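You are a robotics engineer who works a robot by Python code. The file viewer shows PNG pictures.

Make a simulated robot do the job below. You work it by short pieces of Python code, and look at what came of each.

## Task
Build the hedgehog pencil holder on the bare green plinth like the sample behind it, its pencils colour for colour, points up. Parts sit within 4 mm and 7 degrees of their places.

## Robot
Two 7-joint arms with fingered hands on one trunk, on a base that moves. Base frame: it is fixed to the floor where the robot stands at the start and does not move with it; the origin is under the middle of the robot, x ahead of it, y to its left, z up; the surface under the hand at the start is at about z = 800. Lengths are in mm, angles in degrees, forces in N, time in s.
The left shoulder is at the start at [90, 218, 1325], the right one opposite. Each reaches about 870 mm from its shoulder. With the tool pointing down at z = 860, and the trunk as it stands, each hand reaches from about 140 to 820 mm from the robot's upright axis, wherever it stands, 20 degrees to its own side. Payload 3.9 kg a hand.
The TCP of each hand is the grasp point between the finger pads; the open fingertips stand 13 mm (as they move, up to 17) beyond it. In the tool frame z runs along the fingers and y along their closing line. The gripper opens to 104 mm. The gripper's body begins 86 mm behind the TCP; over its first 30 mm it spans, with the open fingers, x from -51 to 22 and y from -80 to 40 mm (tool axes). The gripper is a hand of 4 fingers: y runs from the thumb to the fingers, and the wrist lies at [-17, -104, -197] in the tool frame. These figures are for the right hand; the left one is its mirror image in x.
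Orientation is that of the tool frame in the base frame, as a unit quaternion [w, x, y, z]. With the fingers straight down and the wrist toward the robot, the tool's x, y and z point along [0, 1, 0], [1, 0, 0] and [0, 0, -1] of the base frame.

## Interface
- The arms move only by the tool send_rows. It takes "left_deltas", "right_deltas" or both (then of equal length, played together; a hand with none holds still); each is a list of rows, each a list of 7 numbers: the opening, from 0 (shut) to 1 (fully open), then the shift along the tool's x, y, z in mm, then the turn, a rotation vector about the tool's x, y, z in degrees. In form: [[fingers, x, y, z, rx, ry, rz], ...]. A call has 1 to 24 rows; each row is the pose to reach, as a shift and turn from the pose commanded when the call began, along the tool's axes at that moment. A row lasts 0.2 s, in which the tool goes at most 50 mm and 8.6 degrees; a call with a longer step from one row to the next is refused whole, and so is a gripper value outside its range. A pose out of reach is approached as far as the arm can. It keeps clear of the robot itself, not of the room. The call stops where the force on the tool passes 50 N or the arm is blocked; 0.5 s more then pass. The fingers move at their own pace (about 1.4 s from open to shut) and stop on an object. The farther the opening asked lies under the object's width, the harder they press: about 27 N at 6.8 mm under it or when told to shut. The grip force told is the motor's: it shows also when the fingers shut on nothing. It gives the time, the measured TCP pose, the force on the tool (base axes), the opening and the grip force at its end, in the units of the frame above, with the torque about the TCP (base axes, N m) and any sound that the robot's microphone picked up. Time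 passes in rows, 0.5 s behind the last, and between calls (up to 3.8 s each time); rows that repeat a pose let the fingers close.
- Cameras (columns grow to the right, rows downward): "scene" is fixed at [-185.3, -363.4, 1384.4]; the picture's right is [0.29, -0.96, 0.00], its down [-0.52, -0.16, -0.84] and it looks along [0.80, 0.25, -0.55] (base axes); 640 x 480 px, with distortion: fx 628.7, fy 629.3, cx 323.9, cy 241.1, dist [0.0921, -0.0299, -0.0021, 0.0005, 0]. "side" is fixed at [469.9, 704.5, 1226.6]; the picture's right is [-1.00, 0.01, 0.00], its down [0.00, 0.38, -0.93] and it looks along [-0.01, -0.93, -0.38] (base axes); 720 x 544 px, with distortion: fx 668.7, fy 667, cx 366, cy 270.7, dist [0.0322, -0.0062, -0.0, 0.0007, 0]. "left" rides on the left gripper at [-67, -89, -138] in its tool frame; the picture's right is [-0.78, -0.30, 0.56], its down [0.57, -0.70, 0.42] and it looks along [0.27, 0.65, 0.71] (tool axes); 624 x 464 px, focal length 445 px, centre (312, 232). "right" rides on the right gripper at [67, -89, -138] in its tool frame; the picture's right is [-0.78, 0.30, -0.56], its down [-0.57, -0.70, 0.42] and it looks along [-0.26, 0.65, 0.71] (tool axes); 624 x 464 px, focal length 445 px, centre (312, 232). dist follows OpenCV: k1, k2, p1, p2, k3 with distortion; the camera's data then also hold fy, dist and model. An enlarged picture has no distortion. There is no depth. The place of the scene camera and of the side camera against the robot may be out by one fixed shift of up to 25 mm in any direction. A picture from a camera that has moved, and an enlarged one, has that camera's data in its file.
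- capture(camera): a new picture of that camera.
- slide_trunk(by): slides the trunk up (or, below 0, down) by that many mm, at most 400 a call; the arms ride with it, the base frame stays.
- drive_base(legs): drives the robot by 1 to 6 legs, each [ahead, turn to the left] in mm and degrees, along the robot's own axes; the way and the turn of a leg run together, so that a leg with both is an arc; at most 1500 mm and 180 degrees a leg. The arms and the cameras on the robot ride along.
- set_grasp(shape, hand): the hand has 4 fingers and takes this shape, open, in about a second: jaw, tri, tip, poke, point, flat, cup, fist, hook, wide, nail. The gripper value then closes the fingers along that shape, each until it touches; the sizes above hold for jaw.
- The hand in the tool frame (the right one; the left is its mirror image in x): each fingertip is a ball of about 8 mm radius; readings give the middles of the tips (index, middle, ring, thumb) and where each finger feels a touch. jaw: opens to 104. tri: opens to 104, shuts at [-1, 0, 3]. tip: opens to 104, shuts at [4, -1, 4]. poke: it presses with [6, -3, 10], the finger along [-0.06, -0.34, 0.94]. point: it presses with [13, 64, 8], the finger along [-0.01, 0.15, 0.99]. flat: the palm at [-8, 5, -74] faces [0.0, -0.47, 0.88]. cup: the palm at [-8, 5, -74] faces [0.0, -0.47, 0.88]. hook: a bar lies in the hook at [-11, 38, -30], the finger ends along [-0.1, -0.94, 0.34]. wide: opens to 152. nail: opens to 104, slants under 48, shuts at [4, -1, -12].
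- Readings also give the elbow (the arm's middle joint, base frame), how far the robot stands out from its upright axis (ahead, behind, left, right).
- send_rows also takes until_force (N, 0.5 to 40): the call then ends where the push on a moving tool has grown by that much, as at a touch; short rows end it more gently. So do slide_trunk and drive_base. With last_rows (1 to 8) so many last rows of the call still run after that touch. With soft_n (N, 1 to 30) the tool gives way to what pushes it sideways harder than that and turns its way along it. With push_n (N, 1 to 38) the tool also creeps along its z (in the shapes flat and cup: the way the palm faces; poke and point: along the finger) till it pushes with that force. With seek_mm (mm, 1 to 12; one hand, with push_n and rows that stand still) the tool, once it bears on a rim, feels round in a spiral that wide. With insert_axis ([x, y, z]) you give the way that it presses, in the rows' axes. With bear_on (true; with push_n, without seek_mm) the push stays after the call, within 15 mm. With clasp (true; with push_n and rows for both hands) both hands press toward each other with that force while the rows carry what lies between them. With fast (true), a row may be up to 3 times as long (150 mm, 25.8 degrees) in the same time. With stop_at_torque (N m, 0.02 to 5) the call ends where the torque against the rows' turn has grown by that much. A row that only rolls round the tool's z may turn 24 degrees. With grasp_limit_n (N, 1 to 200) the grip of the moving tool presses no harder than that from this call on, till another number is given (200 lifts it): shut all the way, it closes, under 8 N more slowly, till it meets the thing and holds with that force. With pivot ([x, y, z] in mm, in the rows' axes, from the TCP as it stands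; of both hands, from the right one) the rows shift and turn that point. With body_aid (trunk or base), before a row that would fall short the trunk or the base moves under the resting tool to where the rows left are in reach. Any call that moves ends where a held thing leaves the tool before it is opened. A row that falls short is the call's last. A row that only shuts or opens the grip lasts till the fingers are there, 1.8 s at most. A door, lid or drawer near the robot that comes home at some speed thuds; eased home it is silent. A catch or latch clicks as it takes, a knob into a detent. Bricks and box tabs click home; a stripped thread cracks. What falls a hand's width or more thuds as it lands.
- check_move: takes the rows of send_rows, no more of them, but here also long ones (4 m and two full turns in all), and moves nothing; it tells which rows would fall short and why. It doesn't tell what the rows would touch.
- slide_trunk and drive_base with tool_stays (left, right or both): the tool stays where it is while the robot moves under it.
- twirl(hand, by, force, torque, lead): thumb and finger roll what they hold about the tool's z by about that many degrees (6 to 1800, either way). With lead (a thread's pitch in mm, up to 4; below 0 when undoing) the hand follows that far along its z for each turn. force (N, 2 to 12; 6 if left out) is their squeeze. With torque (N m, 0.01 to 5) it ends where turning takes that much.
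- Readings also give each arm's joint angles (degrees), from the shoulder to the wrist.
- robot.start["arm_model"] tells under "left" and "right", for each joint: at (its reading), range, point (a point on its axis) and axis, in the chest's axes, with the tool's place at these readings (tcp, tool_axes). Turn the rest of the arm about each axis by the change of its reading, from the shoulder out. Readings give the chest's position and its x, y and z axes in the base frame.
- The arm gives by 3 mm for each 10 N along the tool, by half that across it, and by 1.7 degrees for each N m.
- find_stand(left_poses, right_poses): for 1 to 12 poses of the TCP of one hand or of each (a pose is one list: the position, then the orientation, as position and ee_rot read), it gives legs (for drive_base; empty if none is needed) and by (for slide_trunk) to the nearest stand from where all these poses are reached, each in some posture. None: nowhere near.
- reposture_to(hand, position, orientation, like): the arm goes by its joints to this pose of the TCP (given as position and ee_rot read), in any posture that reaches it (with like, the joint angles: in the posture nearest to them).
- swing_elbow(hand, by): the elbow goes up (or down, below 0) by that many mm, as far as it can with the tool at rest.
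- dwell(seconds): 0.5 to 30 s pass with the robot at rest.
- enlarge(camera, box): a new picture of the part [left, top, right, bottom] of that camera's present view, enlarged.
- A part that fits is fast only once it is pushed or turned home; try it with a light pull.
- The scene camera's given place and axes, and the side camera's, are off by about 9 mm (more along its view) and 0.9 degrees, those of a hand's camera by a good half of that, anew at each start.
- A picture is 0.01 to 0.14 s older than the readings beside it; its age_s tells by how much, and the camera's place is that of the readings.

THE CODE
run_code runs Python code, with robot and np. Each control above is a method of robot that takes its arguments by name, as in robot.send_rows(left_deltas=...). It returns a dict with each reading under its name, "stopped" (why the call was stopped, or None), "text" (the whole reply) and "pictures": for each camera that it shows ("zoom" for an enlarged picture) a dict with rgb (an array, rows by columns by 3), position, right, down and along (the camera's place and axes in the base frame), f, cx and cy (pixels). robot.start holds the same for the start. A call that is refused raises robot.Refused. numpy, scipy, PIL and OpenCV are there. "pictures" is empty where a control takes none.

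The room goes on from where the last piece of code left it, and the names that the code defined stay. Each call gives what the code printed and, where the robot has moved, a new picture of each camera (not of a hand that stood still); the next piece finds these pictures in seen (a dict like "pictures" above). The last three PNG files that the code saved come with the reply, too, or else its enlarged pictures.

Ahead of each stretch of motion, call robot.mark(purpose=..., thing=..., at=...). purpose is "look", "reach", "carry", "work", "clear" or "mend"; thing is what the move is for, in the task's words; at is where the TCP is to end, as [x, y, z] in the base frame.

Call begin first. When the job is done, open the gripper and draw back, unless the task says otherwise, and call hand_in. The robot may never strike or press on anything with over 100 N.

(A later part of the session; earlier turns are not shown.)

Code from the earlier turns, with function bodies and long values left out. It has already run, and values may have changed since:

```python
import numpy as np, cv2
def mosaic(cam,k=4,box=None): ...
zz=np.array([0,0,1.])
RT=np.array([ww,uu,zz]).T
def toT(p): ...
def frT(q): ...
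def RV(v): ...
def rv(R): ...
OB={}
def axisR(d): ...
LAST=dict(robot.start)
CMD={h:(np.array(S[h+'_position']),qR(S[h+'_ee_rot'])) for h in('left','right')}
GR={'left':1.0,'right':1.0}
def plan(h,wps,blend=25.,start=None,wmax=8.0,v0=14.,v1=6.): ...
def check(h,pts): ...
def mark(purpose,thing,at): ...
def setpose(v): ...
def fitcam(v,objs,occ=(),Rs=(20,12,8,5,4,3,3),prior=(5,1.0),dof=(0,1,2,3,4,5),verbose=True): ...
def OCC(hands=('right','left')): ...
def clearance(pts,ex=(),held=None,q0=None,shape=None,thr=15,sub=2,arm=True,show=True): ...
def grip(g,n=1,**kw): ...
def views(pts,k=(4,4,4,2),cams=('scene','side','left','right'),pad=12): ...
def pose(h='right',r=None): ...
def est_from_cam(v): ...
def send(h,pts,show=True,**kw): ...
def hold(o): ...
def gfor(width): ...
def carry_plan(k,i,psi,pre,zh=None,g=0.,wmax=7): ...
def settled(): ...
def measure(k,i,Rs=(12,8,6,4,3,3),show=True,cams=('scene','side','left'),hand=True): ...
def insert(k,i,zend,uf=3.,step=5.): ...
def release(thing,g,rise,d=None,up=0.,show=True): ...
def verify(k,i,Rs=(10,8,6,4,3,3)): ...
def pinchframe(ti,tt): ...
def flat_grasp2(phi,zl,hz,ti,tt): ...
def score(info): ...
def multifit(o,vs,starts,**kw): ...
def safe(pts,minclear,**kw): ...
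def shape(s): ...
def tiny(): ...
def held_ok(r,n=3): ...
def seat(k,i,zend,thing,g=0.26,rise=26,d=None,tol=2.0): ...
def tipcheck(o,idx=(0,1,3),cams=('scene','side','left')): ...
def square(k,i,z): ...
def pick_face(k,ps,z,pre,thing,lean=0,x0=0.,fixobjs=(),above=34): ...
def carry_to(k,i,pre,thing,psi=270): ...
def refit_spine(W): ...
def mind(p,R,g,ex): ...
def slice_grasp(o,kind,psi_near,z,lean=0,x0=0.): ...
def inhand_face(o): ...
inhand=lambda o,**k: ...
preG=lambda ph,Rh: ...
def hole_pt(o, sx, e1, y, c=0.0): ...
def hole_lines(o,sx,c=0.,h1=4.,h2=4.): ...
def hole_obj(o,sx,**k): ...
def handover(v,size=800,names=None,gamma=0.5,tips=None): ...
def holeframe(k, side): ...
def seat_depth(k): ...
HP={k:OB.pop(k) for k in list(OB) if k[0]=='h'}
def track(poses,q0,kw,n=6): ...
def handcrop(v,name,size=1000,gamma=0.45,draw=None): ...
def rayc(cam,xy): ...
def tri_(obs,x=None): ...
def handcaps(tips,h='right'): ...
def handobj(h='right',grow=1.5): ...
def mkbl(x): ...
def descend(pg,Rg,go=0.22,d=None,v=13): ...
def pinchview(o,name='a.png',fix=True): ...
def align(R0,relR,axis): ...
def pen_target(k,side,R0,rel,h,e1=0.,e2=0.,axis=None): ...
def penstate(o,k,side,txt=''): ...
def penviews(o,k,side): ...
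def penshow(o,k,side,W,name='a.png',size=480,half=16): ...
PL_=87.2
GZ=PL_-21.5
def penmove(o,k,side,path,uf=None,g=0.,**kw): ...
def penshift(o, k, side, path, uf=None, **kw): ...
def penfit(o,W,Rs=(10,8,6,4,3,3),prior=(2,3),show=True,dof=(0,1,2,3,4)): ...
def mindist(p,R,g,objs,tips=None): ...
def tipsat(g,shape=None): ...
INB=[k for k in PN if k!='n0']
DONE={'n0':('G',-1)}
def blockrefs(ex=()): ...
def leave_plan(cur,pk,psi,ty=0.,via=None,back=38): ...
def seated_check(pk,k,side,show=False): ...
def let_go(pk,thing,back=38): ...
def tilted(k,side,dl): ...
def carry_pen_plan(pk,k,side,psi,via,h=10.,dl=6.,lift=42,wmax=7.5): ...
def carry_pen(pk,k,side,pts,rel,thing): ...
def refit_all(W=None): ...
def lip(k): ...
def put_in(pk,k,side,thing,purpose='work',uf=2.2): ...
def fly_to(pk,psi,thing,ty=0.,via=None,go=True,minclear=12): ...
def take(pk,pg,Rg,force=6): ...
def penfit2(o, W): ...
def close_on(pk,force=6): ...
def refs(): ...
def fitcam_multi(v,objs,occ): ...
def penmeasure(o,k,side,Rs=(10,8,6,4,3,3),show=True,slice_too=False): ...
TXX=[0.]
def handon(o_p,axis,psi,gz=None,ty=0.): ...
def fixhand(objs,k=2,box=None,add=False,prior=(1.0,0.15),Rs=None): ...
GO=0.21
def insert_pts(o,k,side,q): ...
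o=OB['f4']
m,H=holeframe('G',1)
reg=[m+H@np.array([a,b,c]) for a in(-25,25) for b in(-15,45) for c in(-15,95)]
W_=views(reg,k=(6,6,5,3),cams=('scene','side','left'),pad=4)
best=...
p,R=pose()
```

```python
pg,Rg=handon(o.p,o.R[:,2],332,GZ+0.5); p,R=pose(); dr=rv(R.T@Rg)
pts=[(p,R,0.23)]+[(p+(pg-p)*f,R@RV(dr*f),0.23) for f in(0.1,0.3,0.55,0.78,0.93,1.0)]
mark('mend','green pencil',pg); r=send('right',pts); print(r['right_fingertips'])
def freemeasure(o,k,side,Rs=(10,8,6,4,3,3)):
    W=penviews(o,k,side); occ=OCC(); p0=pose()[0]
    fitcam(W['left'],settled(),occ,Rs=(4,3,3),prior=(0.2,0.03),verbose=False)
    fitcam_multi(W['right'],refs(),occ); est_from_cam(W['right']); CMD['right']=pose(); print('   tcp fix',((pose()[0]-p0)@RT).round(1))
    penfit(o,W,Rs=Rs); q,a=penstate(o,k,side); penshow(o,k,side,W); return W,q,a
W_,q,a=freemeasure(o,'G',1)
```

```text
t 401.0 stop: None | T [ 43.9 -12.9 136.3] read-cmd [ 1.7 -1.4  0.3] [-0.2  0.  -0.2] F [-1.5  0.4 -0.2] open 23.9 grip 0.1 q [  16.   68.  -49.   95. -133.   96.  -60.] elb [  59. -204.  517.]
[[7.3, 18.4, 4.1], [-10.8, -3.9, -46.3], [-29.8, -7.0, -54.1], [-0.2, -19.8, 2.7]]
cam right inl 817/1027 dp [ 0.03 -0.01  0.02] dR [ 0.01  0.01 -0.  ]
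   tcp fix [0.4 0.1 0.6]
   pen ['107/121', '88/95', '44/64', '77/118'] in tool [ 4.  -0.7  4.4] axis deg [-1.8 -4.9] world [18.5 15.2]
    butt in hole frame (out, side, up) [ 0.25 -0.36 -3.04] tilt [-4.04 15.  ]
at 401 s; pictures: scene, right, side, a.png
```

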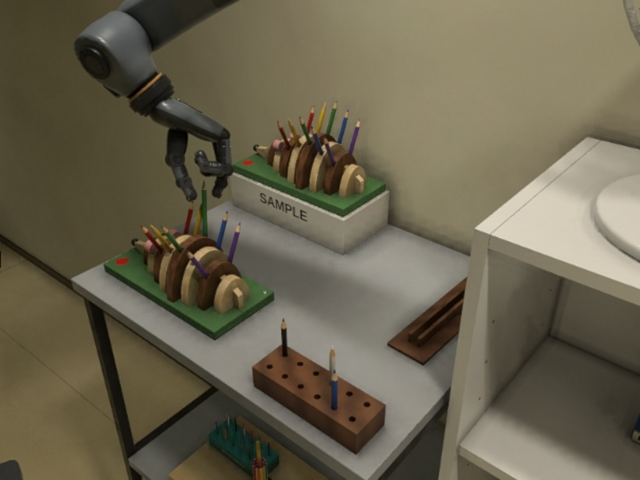

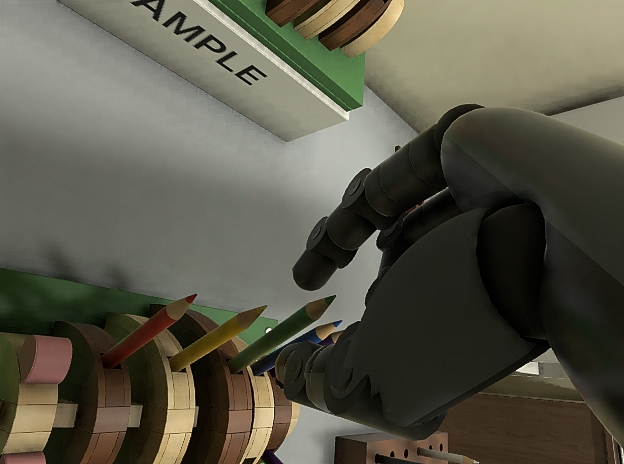

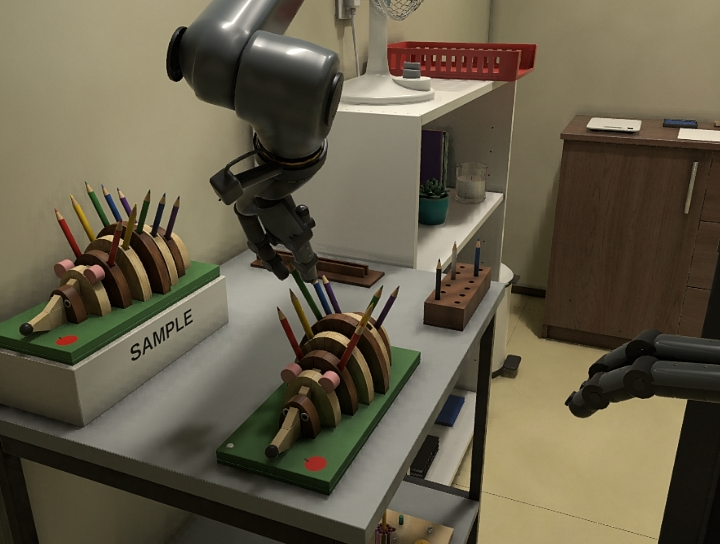

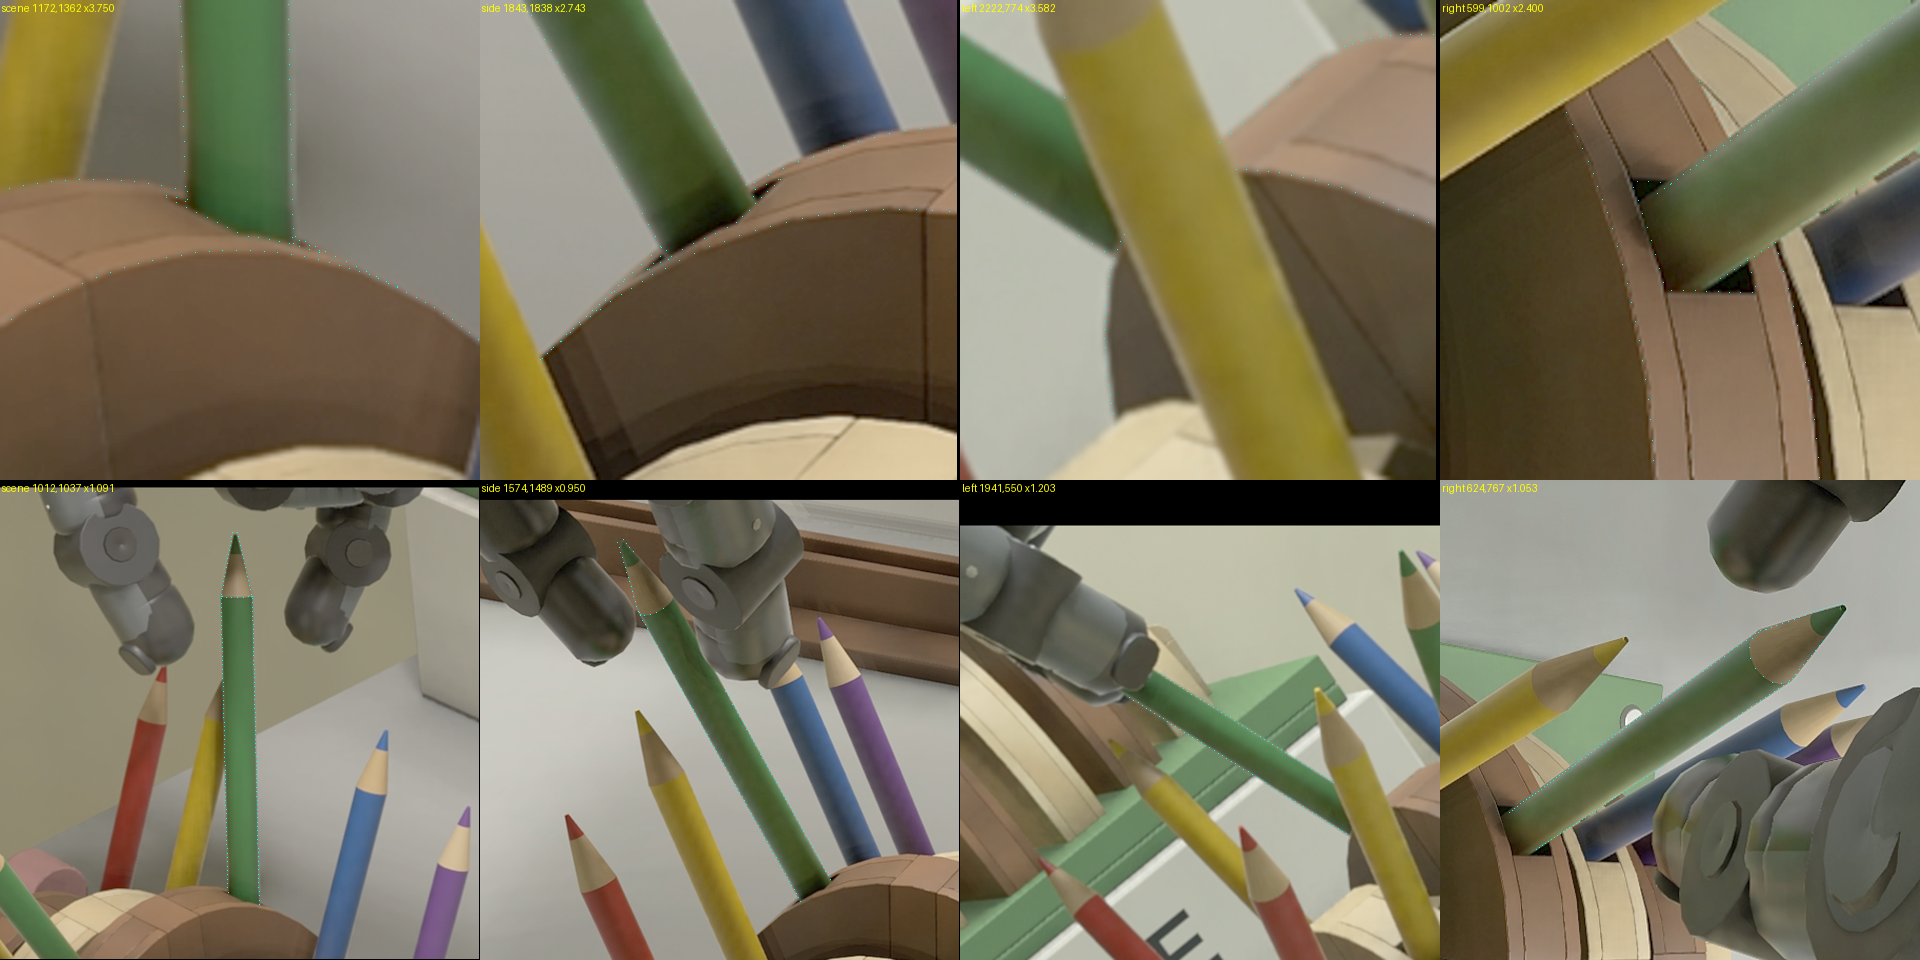

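```python
import inspect
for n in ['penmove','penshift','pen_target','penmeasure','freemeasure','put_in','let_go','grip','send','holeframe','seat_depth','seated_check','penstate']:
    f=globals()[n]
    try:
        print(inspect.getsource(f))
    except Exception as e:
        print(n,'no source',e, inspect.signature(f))
print(pose())
```

```text
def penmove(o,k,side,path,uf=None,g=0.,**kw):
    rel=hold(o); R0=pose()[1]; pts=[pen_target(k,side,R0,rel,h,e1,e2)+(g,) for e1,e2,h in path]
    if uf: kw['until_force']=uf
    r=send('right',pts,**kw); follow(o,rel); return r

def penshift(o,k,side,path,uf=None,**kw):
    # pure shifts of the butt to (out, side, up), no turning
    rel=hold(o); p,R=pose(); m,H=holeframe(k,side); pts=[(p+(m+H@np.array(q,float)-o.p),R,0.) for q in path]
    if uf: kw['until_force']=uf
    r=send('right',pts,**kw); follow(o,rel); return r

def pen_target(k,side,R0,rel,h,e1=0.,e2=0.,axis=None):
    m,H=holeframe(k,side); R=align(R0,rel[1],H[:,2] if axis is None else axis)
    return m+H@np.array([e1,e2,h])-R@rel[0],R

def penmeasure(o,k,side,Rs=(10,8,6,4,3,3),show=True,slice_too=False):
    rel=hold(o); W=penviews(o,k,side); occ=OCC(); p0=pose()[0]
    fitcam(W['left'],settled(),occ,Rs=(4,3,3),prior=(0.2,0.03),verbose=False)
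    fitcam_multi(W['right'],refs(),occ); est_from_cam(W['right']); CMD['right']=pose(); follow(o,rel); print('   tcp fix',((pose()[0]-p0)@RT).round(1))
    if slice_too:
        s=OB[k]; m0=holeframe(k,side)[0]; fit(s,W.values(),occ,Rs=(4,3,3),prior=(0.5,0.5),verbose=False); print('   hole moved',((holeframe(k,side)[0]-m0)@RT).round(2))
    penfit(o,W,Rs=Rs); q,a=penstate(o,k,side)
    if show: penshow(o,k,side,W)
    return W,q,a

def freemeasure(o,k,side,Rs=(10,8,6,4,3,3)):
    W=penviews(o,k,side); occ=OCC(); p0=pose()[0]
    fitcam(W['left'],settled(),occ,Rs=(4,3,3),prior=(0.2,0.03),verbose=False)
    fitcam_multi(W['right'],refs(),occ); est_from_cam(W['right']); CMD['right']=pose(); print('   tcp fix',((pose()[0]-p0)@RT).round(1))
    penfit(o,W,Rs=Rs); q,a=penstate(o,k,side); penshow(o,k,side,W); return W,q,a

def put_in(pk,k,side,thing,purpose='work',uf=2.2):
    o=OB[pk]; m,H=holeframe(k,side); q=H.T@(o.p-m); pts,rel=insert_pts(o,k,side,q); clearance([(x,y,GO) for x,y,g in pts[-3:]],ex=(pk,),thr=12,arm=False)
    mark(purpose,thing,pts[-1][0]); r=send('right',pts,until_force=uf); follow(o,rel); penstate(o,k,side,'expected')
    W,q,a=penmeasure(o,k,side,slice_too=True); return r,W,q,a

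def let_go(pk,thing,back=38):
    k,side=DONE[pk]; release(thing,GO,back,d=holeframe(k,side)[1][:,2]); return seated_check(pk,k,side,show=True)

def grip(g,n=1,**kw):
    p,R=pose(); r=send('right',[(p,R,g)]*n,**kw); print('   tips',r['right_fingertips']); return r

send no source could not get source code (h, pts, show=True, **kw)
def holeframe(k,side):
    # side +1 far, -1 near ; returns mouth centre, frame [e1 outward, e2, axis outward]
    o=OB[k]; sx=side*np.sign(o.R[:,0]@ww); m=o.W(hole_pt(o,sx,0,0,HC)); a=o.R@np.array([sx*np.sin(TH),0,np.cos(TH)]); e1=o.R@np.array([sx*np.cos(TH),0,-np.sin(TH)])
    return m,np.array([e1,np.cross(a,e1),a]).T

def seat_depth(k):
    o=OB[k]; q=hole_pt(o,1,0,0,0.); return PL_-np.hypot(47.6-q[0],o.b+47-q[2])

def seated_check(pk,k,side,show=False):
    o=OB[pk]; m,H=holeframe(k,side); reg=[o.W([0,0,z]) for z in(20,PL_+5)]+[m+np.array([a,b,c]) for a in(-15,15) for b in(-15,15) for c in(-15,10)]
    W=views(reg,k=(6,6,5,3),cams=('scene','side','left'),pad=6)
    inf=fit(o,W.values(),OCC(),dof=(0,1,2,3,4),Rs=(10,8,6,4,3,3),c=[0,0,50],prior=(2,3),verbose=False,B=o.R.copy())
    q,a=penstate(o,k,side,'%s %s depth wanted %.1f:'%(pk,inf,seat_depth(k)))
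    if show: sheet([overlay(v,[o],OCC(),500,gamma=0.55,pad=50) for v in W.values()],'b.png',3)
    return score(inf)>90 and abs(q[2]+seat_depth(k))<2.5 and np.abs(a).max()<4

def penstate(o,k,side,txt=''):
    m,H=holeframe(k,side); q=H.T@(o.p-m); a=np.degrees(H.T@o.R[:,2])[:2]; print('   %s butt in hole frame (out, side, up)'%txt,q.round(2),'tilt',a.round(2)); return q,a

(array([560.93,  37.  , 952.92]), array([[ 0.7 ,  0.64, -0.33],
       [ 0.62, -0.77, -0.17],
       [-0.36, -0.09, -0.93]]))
at 401 s; pictures: none, as the robot has not moved
```

```python
o=OB['f4']
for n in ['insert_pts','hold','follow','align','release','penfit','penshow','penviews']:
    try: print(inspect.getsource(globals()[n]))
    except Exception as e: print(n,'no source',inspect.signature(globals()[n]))
mark('mend','green pencil',pose()[0])
r=grip(0.0,1,grasp_limit_n=6)
W,q,a=freemeasure(o,'G',1)
rel=hold(o); print(rel[0].round(1), rel[1][:,2].round(3))
```

```text
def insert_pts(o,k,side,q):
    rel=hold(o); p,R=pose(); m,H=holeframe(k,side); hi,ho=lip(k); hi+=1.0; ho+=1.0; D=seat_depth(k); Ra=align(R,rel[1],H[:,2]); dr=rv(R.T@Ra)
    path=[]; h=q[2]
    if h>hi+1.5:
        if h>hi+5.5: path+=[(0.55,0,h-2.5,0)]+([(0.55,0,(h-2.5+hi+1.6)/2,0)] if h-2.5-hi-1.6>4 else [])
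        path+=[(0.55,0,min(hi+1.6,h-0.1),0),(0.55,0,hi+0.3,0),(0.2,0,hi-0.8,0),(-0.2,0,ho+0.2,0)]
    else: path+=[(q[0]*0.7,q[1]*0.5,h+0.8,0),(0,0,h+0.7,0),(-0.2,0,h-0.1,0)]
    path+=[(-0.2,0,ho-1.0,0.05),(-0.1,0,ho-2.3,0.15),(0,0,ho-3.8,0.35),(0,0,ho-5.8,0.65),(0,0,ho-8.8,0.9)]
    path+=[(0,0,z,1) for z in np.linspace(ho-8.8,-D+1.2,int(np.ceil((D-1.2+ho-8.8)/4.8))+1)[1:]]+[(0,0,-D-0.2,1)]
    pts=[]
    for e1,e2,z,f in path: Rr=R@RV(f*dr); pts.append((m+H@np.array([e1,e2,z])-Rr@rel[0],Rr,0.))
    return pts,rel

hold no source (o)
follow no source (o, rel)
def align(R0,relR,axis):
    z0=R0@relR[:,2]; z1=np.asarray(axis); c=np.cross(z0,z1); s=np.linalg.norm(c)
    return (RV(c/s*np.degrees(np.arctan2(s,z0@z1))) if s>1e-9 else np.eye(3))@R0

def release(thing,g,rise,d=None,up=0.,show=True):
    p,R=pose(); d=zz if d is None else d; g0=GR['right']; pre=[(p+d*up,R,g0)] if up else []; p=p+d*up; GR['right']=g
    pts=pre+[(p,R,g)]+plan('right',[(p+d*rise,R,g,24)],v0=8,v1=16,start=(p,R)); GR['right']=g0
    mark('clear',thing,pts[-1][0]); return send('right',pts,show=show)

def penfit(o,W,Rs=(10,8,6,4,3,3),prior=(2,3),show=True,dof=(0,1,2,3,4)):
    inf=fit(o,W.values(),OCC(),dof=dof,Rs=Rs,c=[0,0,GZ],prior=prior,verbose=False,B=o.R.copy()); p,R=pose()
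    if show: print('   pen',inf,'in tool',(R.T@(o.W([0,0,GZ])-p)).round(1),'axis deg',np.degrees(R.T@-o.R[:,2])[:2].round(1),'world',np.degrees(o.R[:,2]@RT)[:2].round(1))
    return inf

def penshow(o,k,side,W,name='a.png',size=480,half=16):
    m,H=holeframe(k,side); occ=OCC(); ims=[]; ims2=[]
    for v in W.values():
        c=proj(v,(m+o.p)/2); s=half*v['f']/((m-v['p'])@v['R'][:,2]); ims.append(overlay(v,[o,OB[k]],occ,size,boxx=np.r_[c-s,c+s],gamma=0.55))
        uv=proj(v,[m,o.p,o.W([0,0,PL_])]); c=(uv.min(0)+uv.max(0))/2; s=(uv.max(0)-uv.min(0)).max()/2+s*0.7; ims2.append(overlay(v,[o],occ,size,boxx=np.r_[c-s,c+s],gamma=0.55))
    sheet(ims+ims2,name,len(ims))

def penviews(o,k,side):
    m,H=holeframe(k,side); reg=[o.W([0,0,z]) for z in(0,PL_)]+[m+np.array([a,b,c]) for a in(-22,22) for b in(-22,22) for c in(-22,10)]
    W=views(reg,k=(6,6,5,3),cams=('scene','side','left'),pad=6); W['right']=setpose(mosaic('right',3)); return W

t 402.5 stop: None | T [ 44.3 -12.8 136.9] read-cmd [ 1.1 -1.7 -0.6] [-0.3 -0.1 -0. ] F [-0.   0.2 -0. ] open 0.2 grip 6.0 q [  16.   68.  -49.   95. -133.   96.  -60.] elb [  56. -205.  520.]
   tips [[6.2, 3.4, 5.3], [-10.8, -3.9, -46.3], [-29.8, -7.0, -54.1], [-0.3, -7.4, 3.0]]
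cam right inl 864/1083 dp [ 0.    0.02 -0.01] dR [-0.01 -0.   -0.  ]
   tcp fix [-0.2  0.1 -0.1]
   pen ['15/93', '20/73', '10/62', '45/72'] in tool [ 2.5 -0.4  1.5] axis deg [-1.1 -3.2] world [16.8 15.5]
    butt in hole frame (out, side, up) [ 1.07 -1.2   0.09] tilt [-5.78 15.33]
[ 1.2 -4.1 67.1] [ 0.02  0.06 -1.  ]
at 402 s; pictures: scene, right, side, a.png
```

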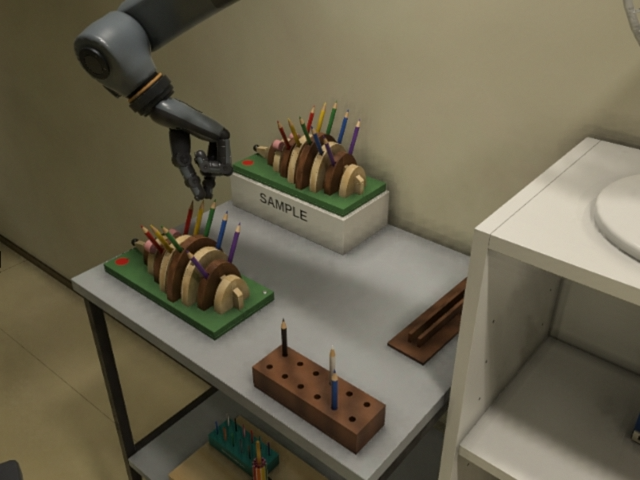

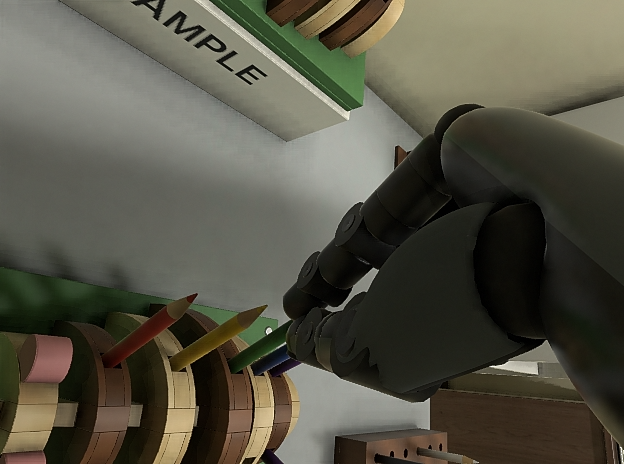

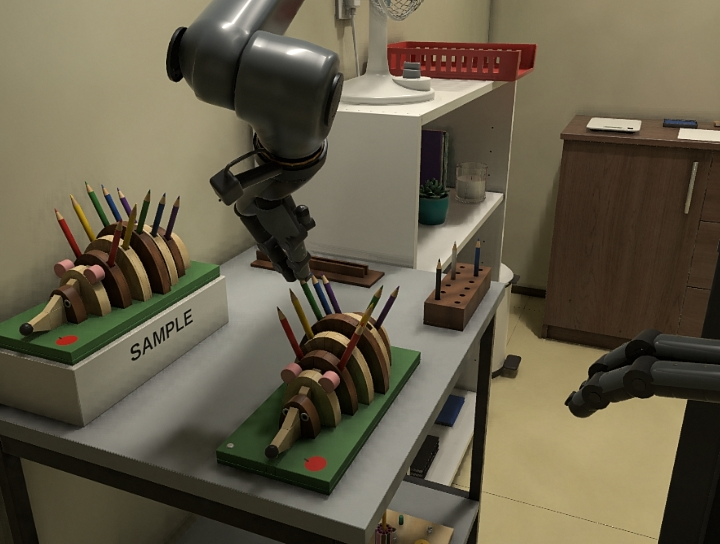

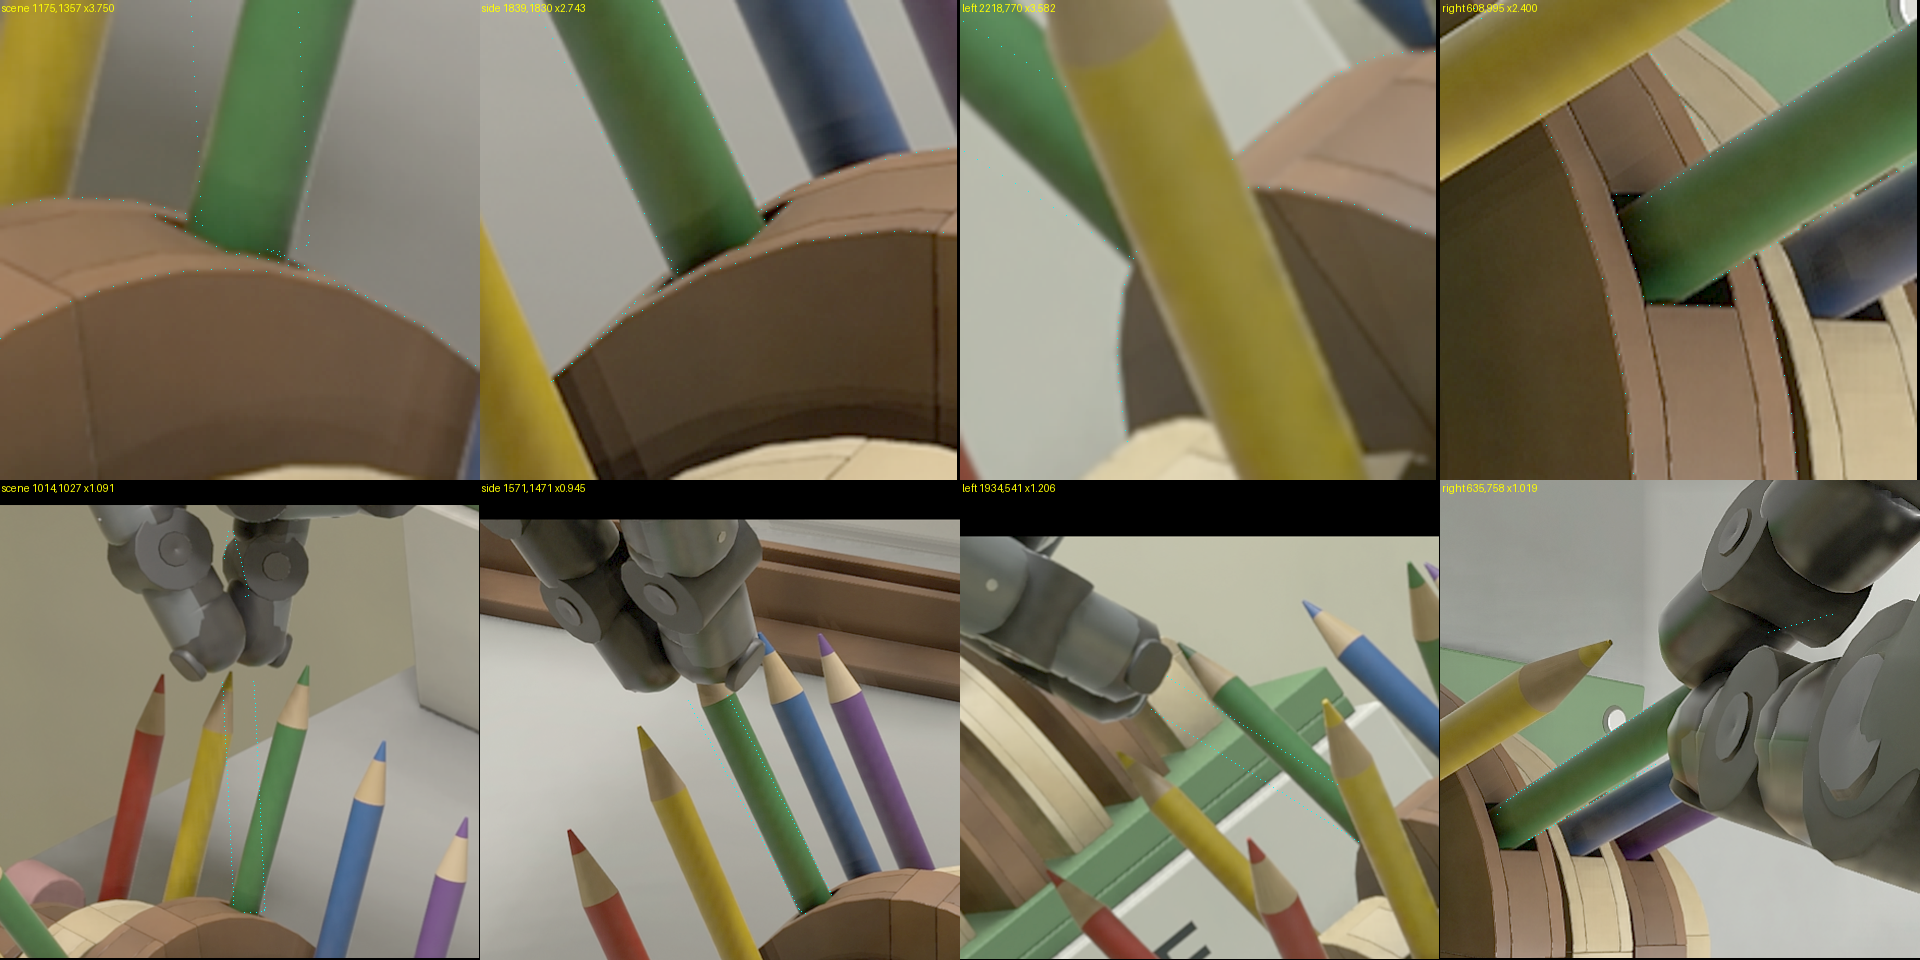

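```python
o=OB['f4']; m,H=holeframe('G',1)
print(type(HP), list(HP.keys()) if isinstance(HP,dict) else len(HP))
o.R=align(o.R,np.eye(3),H[:,2]); o.p=m-H[:,2]*seat_depth('G')
DONE['f4']=('G',1)
print(seated_check('f4','G',1,show=True))
print(toT(o.W([0,0,PL_])).round(1))
print(r.get('text')[-900:])
```

```text
<class 'dict'> ['hD2f', 'hD2n', 'hL1f', 'hL1n', 'hGf', 'hGn', 'hL2f', 'hL2n', 'hD1f', 'hD1n']
   f4 ['79/90', '70/72', '66/76'] depth wanted 27.3: butt in hole frame (out, side, up) [ -0.56   0.33 -27.44] tilt [ 2.16 -0.43]
True
[ 50.9 -27.4 128. ]
0.6], [0.0, -59.3, 1.1]]
left_joint angles: [60.5, 45.7, -111.9, 79.5, -147.8, -45.3, -153.5]
left_elbow: [11.0, 569.1, 1358.2]
right_position: [561.6, 34.4, 952.2]
right_ee_rot: [0.023, 0.922, 0.34, -0.186]
right_wrist_force: [0.1, 0.7, 0.5]
right_mean force: [0.05, 0.15, -0.03]
right_wrist_torque: [0.0, -0.01, 0.03]
right_opening: 0.2
right_gripper_force: 6.0
right_shape: tip
right_fingertips: [[6.2, 3.4, 5.3], [-10.8, -3.9, -46.3], [-29.8, -7.0, -54.1], [-0.3, -7.4, 3.0]]
right_joint angles: [16.2, 68.3, -48.7, 95.3, -132.7, 96.2, -60.4]
right_elbow: [497.4, -145.3, 1335.7]
right joints allow a turn about the tool's z of: [260.0, -80.0]
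trunk travel left (down, up): [-902.0, 38.0]
robot x, y, heading: [50.3, 77.1, 45.1]
stands out: [502.0, 239.0, 451.0, 550.0]
chest position: [52.6, 84.3, 1448.8]
chest axes: [[0.7027, 0.7115, -0.0002], [-0.7115, 0.7027, 0.0001], [0.0002, 0.0001, 1.0]]
at 402 s; pictures: b.png
```

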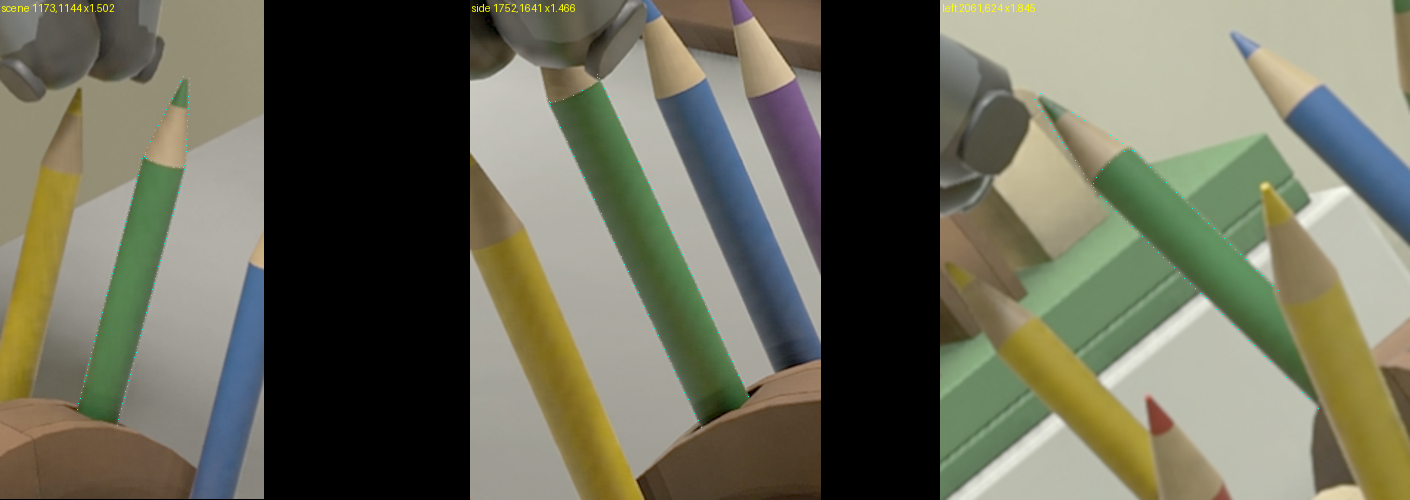

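```python
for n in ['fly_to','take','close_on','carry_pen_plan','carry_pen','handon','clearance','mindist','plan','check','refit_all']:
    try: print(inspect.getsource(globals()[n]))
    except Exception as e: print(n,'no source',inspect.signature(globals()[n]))
print(INB,DONE,TXX,GR)
for k in INB: print(k,toT(OB[k].p).round(1),toT(OB[k].W([0,0,PL_])).round(1))
```

```text
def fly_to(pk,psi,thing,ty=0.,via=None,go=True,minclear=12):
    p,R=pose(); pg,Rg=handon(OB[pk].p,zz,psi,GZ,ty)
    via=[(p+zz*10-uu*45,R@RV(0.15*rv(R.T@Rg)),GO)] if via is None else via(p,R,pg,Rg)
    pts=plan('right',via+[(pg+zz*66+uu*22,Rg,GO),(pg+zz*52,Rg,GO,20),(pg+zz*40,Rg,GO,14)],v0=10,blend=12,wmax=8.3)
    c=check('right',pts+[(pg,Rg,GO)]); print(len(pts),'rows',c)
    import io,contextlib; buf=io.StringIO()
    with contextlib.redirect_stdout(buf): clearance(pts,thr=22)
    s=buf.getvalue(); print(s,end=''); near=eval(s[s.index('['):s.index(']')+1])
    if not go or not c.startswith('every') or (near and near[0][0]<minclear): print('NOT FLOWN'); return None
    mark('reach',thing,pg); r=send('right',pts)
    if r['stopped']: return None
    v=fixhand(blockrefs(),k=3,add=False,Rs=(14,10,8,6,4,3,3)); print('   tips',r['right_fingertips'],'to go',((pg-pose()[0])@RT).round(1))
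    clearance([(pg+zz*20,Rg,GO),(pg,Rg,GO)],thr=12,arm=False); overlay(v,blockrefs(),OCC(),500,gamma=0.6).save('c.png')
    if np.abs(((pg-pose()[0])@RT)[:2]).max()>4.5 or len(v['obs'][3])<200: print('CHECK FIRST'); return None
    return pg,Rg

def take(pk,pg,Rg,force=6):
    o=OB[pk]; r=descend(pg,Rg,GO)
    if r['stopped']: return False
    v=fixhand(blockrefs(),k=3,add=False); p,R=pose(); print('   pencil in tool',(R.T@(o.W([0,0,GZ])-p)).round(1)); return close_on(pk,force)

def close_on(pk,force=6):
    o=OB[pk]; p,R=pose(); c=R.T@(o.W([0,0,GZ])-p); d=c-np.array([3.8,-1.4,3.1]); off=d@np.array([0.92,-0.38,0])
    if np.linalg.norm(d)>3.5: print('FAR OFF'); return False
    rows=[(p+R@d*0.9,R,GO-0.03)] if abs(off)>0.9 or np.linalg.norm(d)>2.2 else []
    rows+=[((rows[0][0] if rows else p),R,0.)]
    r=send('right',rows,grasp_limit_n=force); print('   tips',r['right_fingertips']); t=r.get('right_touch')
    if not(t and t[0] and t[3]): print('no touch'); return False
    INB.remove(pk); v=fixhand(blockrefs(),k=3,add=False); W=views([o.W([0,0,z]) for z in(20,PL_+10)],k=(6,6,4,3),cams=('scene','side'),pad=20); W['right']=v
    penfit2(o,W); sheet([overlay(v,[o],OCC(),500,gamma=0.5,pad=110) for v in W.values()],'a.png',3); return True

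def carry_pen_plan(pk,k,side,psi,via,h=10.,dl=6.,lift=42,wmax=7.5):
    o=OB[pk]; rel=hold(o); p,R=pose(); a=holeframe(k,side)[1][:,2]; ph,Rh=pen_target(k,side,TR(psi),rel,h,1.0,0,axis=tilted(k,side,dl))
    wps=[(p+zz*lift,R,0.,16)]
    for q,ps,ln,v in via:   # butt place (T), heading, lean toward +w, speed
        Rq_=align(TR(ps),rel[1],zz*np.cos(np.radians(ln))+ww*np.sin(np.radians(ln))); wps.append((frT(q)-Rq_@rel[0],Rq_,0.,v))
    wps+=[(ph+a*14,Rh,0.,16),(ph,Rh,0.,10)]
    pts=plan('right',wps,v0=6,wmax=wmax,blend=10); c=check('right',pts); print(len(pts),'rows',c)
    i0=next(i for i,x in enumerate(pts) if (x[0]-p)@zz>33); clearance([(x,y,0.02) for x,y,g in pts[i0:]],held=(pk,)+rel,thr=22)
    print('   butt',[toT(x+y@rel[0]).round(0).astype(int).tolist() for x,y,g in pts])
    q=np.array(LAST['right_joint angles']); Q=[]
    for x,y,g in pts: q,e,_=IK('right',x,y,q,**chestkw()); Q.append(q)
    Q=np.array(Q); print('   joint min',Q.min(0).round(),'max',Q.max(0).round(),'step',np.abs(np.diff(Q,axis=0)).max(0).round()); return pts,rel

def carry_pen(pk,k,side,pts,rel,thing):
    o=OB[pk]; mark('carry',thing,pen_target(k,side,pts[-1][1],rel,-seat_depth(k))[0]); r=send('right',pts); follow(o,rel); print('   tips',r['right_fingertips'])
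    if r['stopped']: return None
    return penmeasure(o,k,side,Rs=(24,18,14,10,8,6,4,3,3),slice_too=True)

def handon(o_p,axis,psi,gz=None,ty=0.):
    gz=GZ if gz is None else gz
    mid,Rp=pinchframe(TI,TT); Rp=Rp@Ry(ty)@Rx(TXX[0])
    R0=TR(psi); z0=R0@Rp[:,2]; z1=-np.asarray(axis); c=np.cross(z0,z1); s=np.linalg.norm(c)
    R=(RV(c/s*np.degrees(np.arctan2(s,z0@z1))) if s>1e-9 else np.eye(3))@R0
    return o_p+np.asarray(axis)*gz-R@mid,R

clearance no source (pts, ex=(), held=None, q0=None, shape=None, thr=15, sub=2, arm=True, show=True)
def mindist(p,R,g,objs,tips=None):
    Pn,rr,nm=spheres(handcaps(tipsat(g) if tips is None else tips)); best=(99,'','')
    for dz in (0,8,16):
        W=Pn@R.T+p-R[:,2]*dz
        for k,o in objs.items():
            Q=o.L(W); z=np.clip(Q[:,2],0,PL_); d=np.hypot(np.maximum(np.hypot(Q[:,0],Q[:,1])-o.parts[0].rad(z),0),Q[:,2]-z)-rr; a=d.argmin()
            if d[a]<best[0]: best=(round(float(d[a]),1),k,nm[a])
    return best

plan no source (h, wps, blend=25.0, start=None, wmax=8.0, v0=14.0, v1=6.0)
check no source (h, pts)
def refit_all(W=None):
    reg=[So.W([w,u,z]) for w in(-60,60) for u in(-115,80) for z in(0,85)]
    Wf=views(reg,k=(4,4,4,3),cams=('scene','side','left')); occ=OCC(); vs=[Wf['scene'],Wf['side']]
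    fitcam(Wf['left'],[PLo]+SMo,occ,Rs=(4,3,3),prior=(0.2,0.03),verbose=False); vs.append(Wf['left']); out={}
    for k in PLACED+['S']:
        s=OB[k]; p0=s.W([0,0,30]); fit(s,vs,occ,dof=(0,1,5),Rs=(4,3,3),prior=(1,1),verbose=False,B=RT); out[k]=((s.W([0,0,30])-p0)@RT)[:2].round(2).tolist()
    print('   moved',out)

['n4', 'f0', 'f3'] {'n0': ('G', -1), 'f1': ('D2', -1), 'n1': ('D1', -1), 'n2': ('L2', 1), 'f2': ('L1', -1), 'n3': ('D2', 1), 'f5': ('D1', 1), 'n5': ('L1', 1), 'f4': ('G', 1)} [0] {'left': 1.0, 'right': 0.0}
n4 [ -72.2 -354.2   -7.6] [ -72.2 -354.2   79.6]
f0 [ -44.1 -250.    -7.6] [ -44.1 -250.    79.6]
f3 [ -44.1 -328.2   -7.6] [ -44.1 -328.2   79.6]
at 402 s; pictures: none, as the robot has not moved
```

```python
m,H=holeframe('L2',-1); ax=H[:,2]; pb=m-ax*seat_depth('L2')
objs={k:OB[k] for k in DONE}
print('place')
for ty in (10,14,18,22):
    row=[]
    for psi in range(130,260,15):
        p,R=handon(pb,ax,psi,GZ,ty); d=mindist(p,R,GO,objs); row.append('%d:%.1f%s'%(psi,d[0],d[1]))
    print(ty,row)
print('pick')
objs={k:OB[k] for k in ('f0','f3')}
for ty in (10,14,18,22):
    row=[]
    for psi in range(150,290,15):
        p,R=handon(OB['n4'].p,zz,psi,GZ,ty); d=mindist(p,R,GO,objs); row.append('%d:%.1f%s'%(psi,d[0],d[1]))
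    print(ty,row)
```

```text
place
10 ['130:3.4n0', '145:5.5n0', '160:6.3n0', '175:4.9n0', '190:3.8n0', '205:4.6n1', '220:-0.4n1', '235:-5.3n1', '250:-6.5n0']
14 ['130:6.2n0', '145:7.0n0', '160:8.0n0', '175:7.4n0', '190:6.0n0', '205:3.5n1', '220:-0.9n1', '235:-6.1n1', '250:-6.2n0']
18 ['130:8.1n0', '145:9.1n0', '160:9.8n0', '175:9.5n0', '190:7.0n1', '205:2.5n1', '220:-1.4n1', '235:-6.9n1', '250:-6.1n0']
22 ['130:8.7n1', '145:11.5n0', '160:11.8n0', '175:9.8n1', '190:5.7n1', '205:1.7n1', '220:-2.3n1', '235:-7.7n1', '250:-5.9n0']
pick
10 ['150:16.4f3', '165:17.0f3', '180:12.5f3', '195:6.9f3', '210:1.4f3', '225:0.5f3', '240:1.2f3', '255:8.0f3', '270:15.4f3', '285:21.5f3']
14 ['150:18.6f3', '165:17.0f3', '180:12.5f3', '195:7.5f3', '210:1.6f3', '225:-0.1f3', '240:-0.2f3', '255:6.4f3', '270:14.1f3', '285:20.1f3']
18 ['150:21.0f3', '165:16.9f3', '180:12.4f3', '195:8.2f3', '210:1.9f3', '225:-0.2f3', '240:-1.1f3', '255:4.4f3', '270:12.1f3', '285:18.4f3']
22 ['150:21.7f3', '165:16.8f3', '180:12.4f3', '195:8.8f3', '210:2.5f3', '225:-0.0f3', '240:-3.1f3', '255:2.2f3', '270:9.9f3', '285:16.3f3']
at 402 s; pictures: none, as the robot has not moved
```

```python
p,R=pose()
def via_(p,R,pg,Rg):
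    d=rv(R.T@Rg)
    return [(p+zz*14-R[:,2]*4,R@RV(0.04*d),0.0,14),(frT([35,-70,178]),R@RV(0.22*d),GO)]
for psi in (170,182):
    print(psi); fly_to('n4',psi,'blue pencil',ty=20,via=via_,go=False)
    pg,Rg=handon(OB['n4'].p,zz,psi,GZ,20); print(rv(R.T@Rg).round(0)); clearance([(pg+zz*20,Rg,GO),(pg,Rg,GO)],thr=40,ex=('n4',))
```

```text
170
25 rows every row is in reach
clear: [(-15.5, 'shelf', 'cam', 21), (11.4, 'n5', 'i2', 0), (11.9, 'f4', 'i2', 0), (16.8, 'n4', 't2', 24)] margin 0 q [-61.  68. -24.  78. -32.  63. -19.] elbT [ -53. -433.  597.]
NOT FLOWN
[ 49.  -8. 153.]
clear: [(-25.3, 'shelf', 'fore', 1), (15.4, 'f3', 't2', 1), (29.7, 'BL', 't2', 1), (36.7, 'fan', 'fore', 0)] margin 7 q [-55.  52. -13.  66. -53.  71. -12.] elbT [-100. -441.  535.]
182
23 rows every row is in reach
clear: [(-22.3, 'shelf', 'cam', 21), (12.0, 'n5', 'i2', 0), (12.2, 'f4', 'i2', 0), (16.8, 'n4', 't2', 22), (20.4, 'f3', 't2', 22)] margin 2 q [-60.  65. -17.  77. -49.  67. -15.] elbT [ -59. -434.  587.]
NOT FLOWN
[ 44.  -6. 142.]
clear: [(-22.2, 'shelf', 'cam', 1), (11.9, 'f3', 't2', 1), (29.7, 'BL', 't2', 1)] margin 9 q [-52.  57. -17.  67. -58.  71. -15.] elbT [ -78. -430.  539.]
at 402 s; pictures: scene, side
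```

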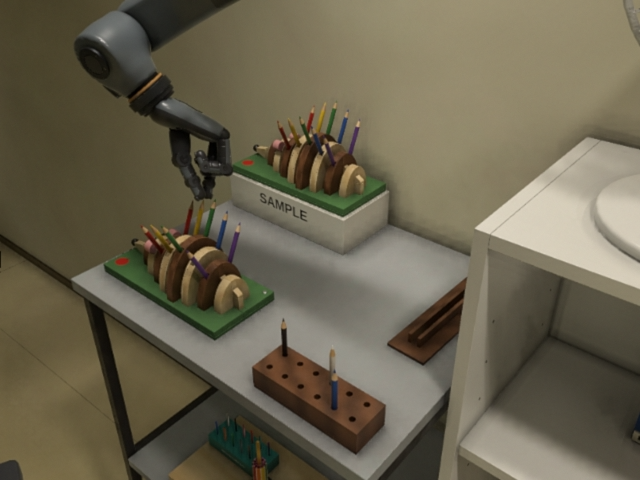

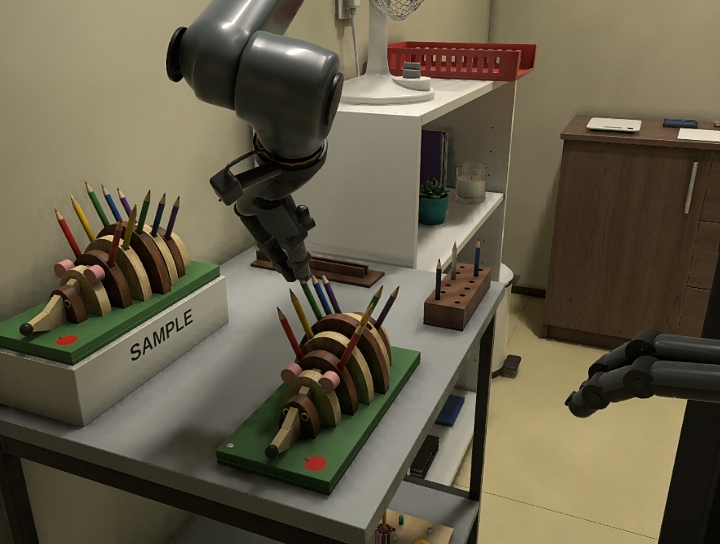

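```python
for ty in (14,19):
  for psi in (215,235,255,265,275,285,295,310,325):
    pg,Rg=handon(OB['n4'].p,zz,psi,GZ,ty); print(ty,psi,end=' '); clearance([(pg+zz*50,Rg,GO),(pg+zz*20,Rg,GO),(pg,Rg,GO)],thr=45,ex=('n4',))
```

```text
14 215 clear: [(1.1, 'f3', 'thub2', 2), (30.0, 'BL', 't2', 2)] margin 12 q [-44.  70. -30.  80. -77.  64.  -9.] elbT [ -20. -394.  559.]
14 235 clear: [(-0.3, 'f3', 't1', 2), (30.0, 'BL', 't2', 2)] margin 20 q [-37.  73. -36.  86. -92.  65.  -8.] elbT [  -2. -375.  559.]
14 255 clear: [(6.5, 'f3', 'thub2', 2), (30.0, 'BL', 't2', 2)] margin 29 q [ -31.   75.  -42.   92. -108.   67.   -6.] elbT [  10. -358.  555.]
14 265 clear: [(11.7, 'f3', 't1', 2), (30.0, 'BL', 't2', 2)] margin 33 q [ -28.   75.  -46.   96. -116.   69.   -5.] elbT [  13. -352.  551.]
14 275 clear: [(16.2, 'f3', 'thub2', 2), (30.0, 'BL', 't2', 2)] margin 35 q [ -26.   75.  -49.   99. -125.   72.   -5.] elbT [  15. -347.  547.]
14 285 clear: [(20.0, 'f3', 'thub2', 2), (30.0, 'BL', 't2', 2)] margin 31 q [ -24.   74.  -52.  102. -133.   74.   -5.] elbT [  16. -343.  542.]
14 295 clear: [(23.5, 'f3', 'thub2', 2), (30.0, 'BL', 't2', 2)] margin 22 q [ -22.   74.  -56.  105. -142.   77.   -6.] elbT [  16. -340.  537.]
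14 310 clear: [(26.9, 'f3', 'ihub2', 2), (30.0, 'BL', 't2', 2)] margin 9 q [ -21.   73.  -61.  108. -155.   81.   -8.] elbT [  14. -338.  530.]
14 325 clear: [(20.1, 'f3', 'ihub2', 2), (30.1, 'BL', 't2', 2)] margin 0 q [  -6.   72.  -82.  110. -164.   83.   -4.] elbT [  29. -301.  518.]
19 215 clear: [(0.7, 'f3', 'thub2', 2), (29.8, 'BL', 't2', 2)] margin 13 q [-43.  69. -30.  76. -74.  68. -17.] elbT [ -23. -394.  552.]
19 235 clear: [(-1.9, 'f3', 't1', 2), (29.8, 'BL', 't2', 2)] margin 21 q [-37.  72. -36.  82. -88.  68. -15.] elbT [  -4. -374.  553.]
19 255 clear: [(3.9, 'f3', 't1', 2), (29.8, 'BL', 't2', 2)] margin 30 q [ -30.   74.  -42.   89. -104.   70.  -13.] elbT [   9. -357.  550.]
19 265 clear: [(9.1, 'f3', 't1', 2), (29.8, 'BL', 't2', 2)] margin 34 q [ -28.   74.  -45.   92. -112.   72.  -12.] elbT [  13. -350.  547.]
19 275 clear: [(14.2, 'f3', 'thub2', 2), (29.8, 'BL', 't2', 2)] margin 37 q [ -25.   74.  -49.   96. -120.   74.  -12.] elbT [  15. -344.  543.]
19 285 clear: [(18.4, 'f3', 'thub2', 2), (29.8, 'BL', 't2', 2)] margin 34 q [ -23.   74.  -52.   99. -129.   76.  -11.] elbT [  17. -339.  538.]
19 295 clear: [(22.1, 'f3', 'thub2', 2), (29.8, 'BL', 't2', 2)] margin 26 q [ -21.   73.  -55.  102. -138.   79.  -12.] elbT [  17. -335.  533.]
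19 310 clear: [(25.8, 'f3', 'ihub2', 2), (29.8, 'BL', 't2', 2)] margin 13 q [ -19.   72.  -61.  106. -151.   83.  -13.] elbT [  15. -333.  524.]
19 325 clear: [(18.9, 'f3', 'ihub2', 2), (29.9, 'BL', 't2', 2)] margin 0 q [ -17.   71.  -67.  109. -164.   87.  -16.] elbT [  13. -330.  517.]
at 402 s; pictures: none, as the robot has not moved
```

```python
def via_(p,R,pg,Rg):
    d=rv(R.T@Rg)
    return [(p+zz*16-R[:,2]*3,R@RV(0.03*d),0.0,14),(frT([30,-75,172]),R@RV(0.25*d),GO)]
res=fly_to('n4',273,'blue pencil',ty=19,via=via_,go=True,minclear=10)
print(res is not None)
```

```text
13 rows every row is in reach
clear: [(14.4, 'f4', 'i2', 1), (16.9, 'n4', 't2', 12), (17.4, 'n5', 'i2', 0)] margin 15 q [ -28.   82.  -48.  104. -115.   72.   -9.] elbT [  29. -341.  582.]
t 405.6 stop: None | T [ -74.7 -355.5  101.9] read-cmd [ 0.8 -2.2 -1. ] [-0.1 -0.2  0.2] F [-0.4 -0.6  0. ] open 22.0 grip 0.0 q [ -26.   82.  -49.  103. -115.   72.   -9.] elb [  29. -341.  580.]
cam right inl 376/409 dp [-0.01  0.01 -0.01] dR [-0. -0.  0.]
   tcp fix [ 0.43 -1.69 -0.39]
   tips [[8.3, 18.3, 4.1], [-10.8, -3.9, -46.3], [-29.8, -7.0, -54.1], [-0.2, -20.5, 3.0]] to go [ -0.7   2.5 -39.2]
clear: [(6.8, 'n4', 'i2', 1)] 
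True
at 406 s; pictures: scene, right, side, c.png
```

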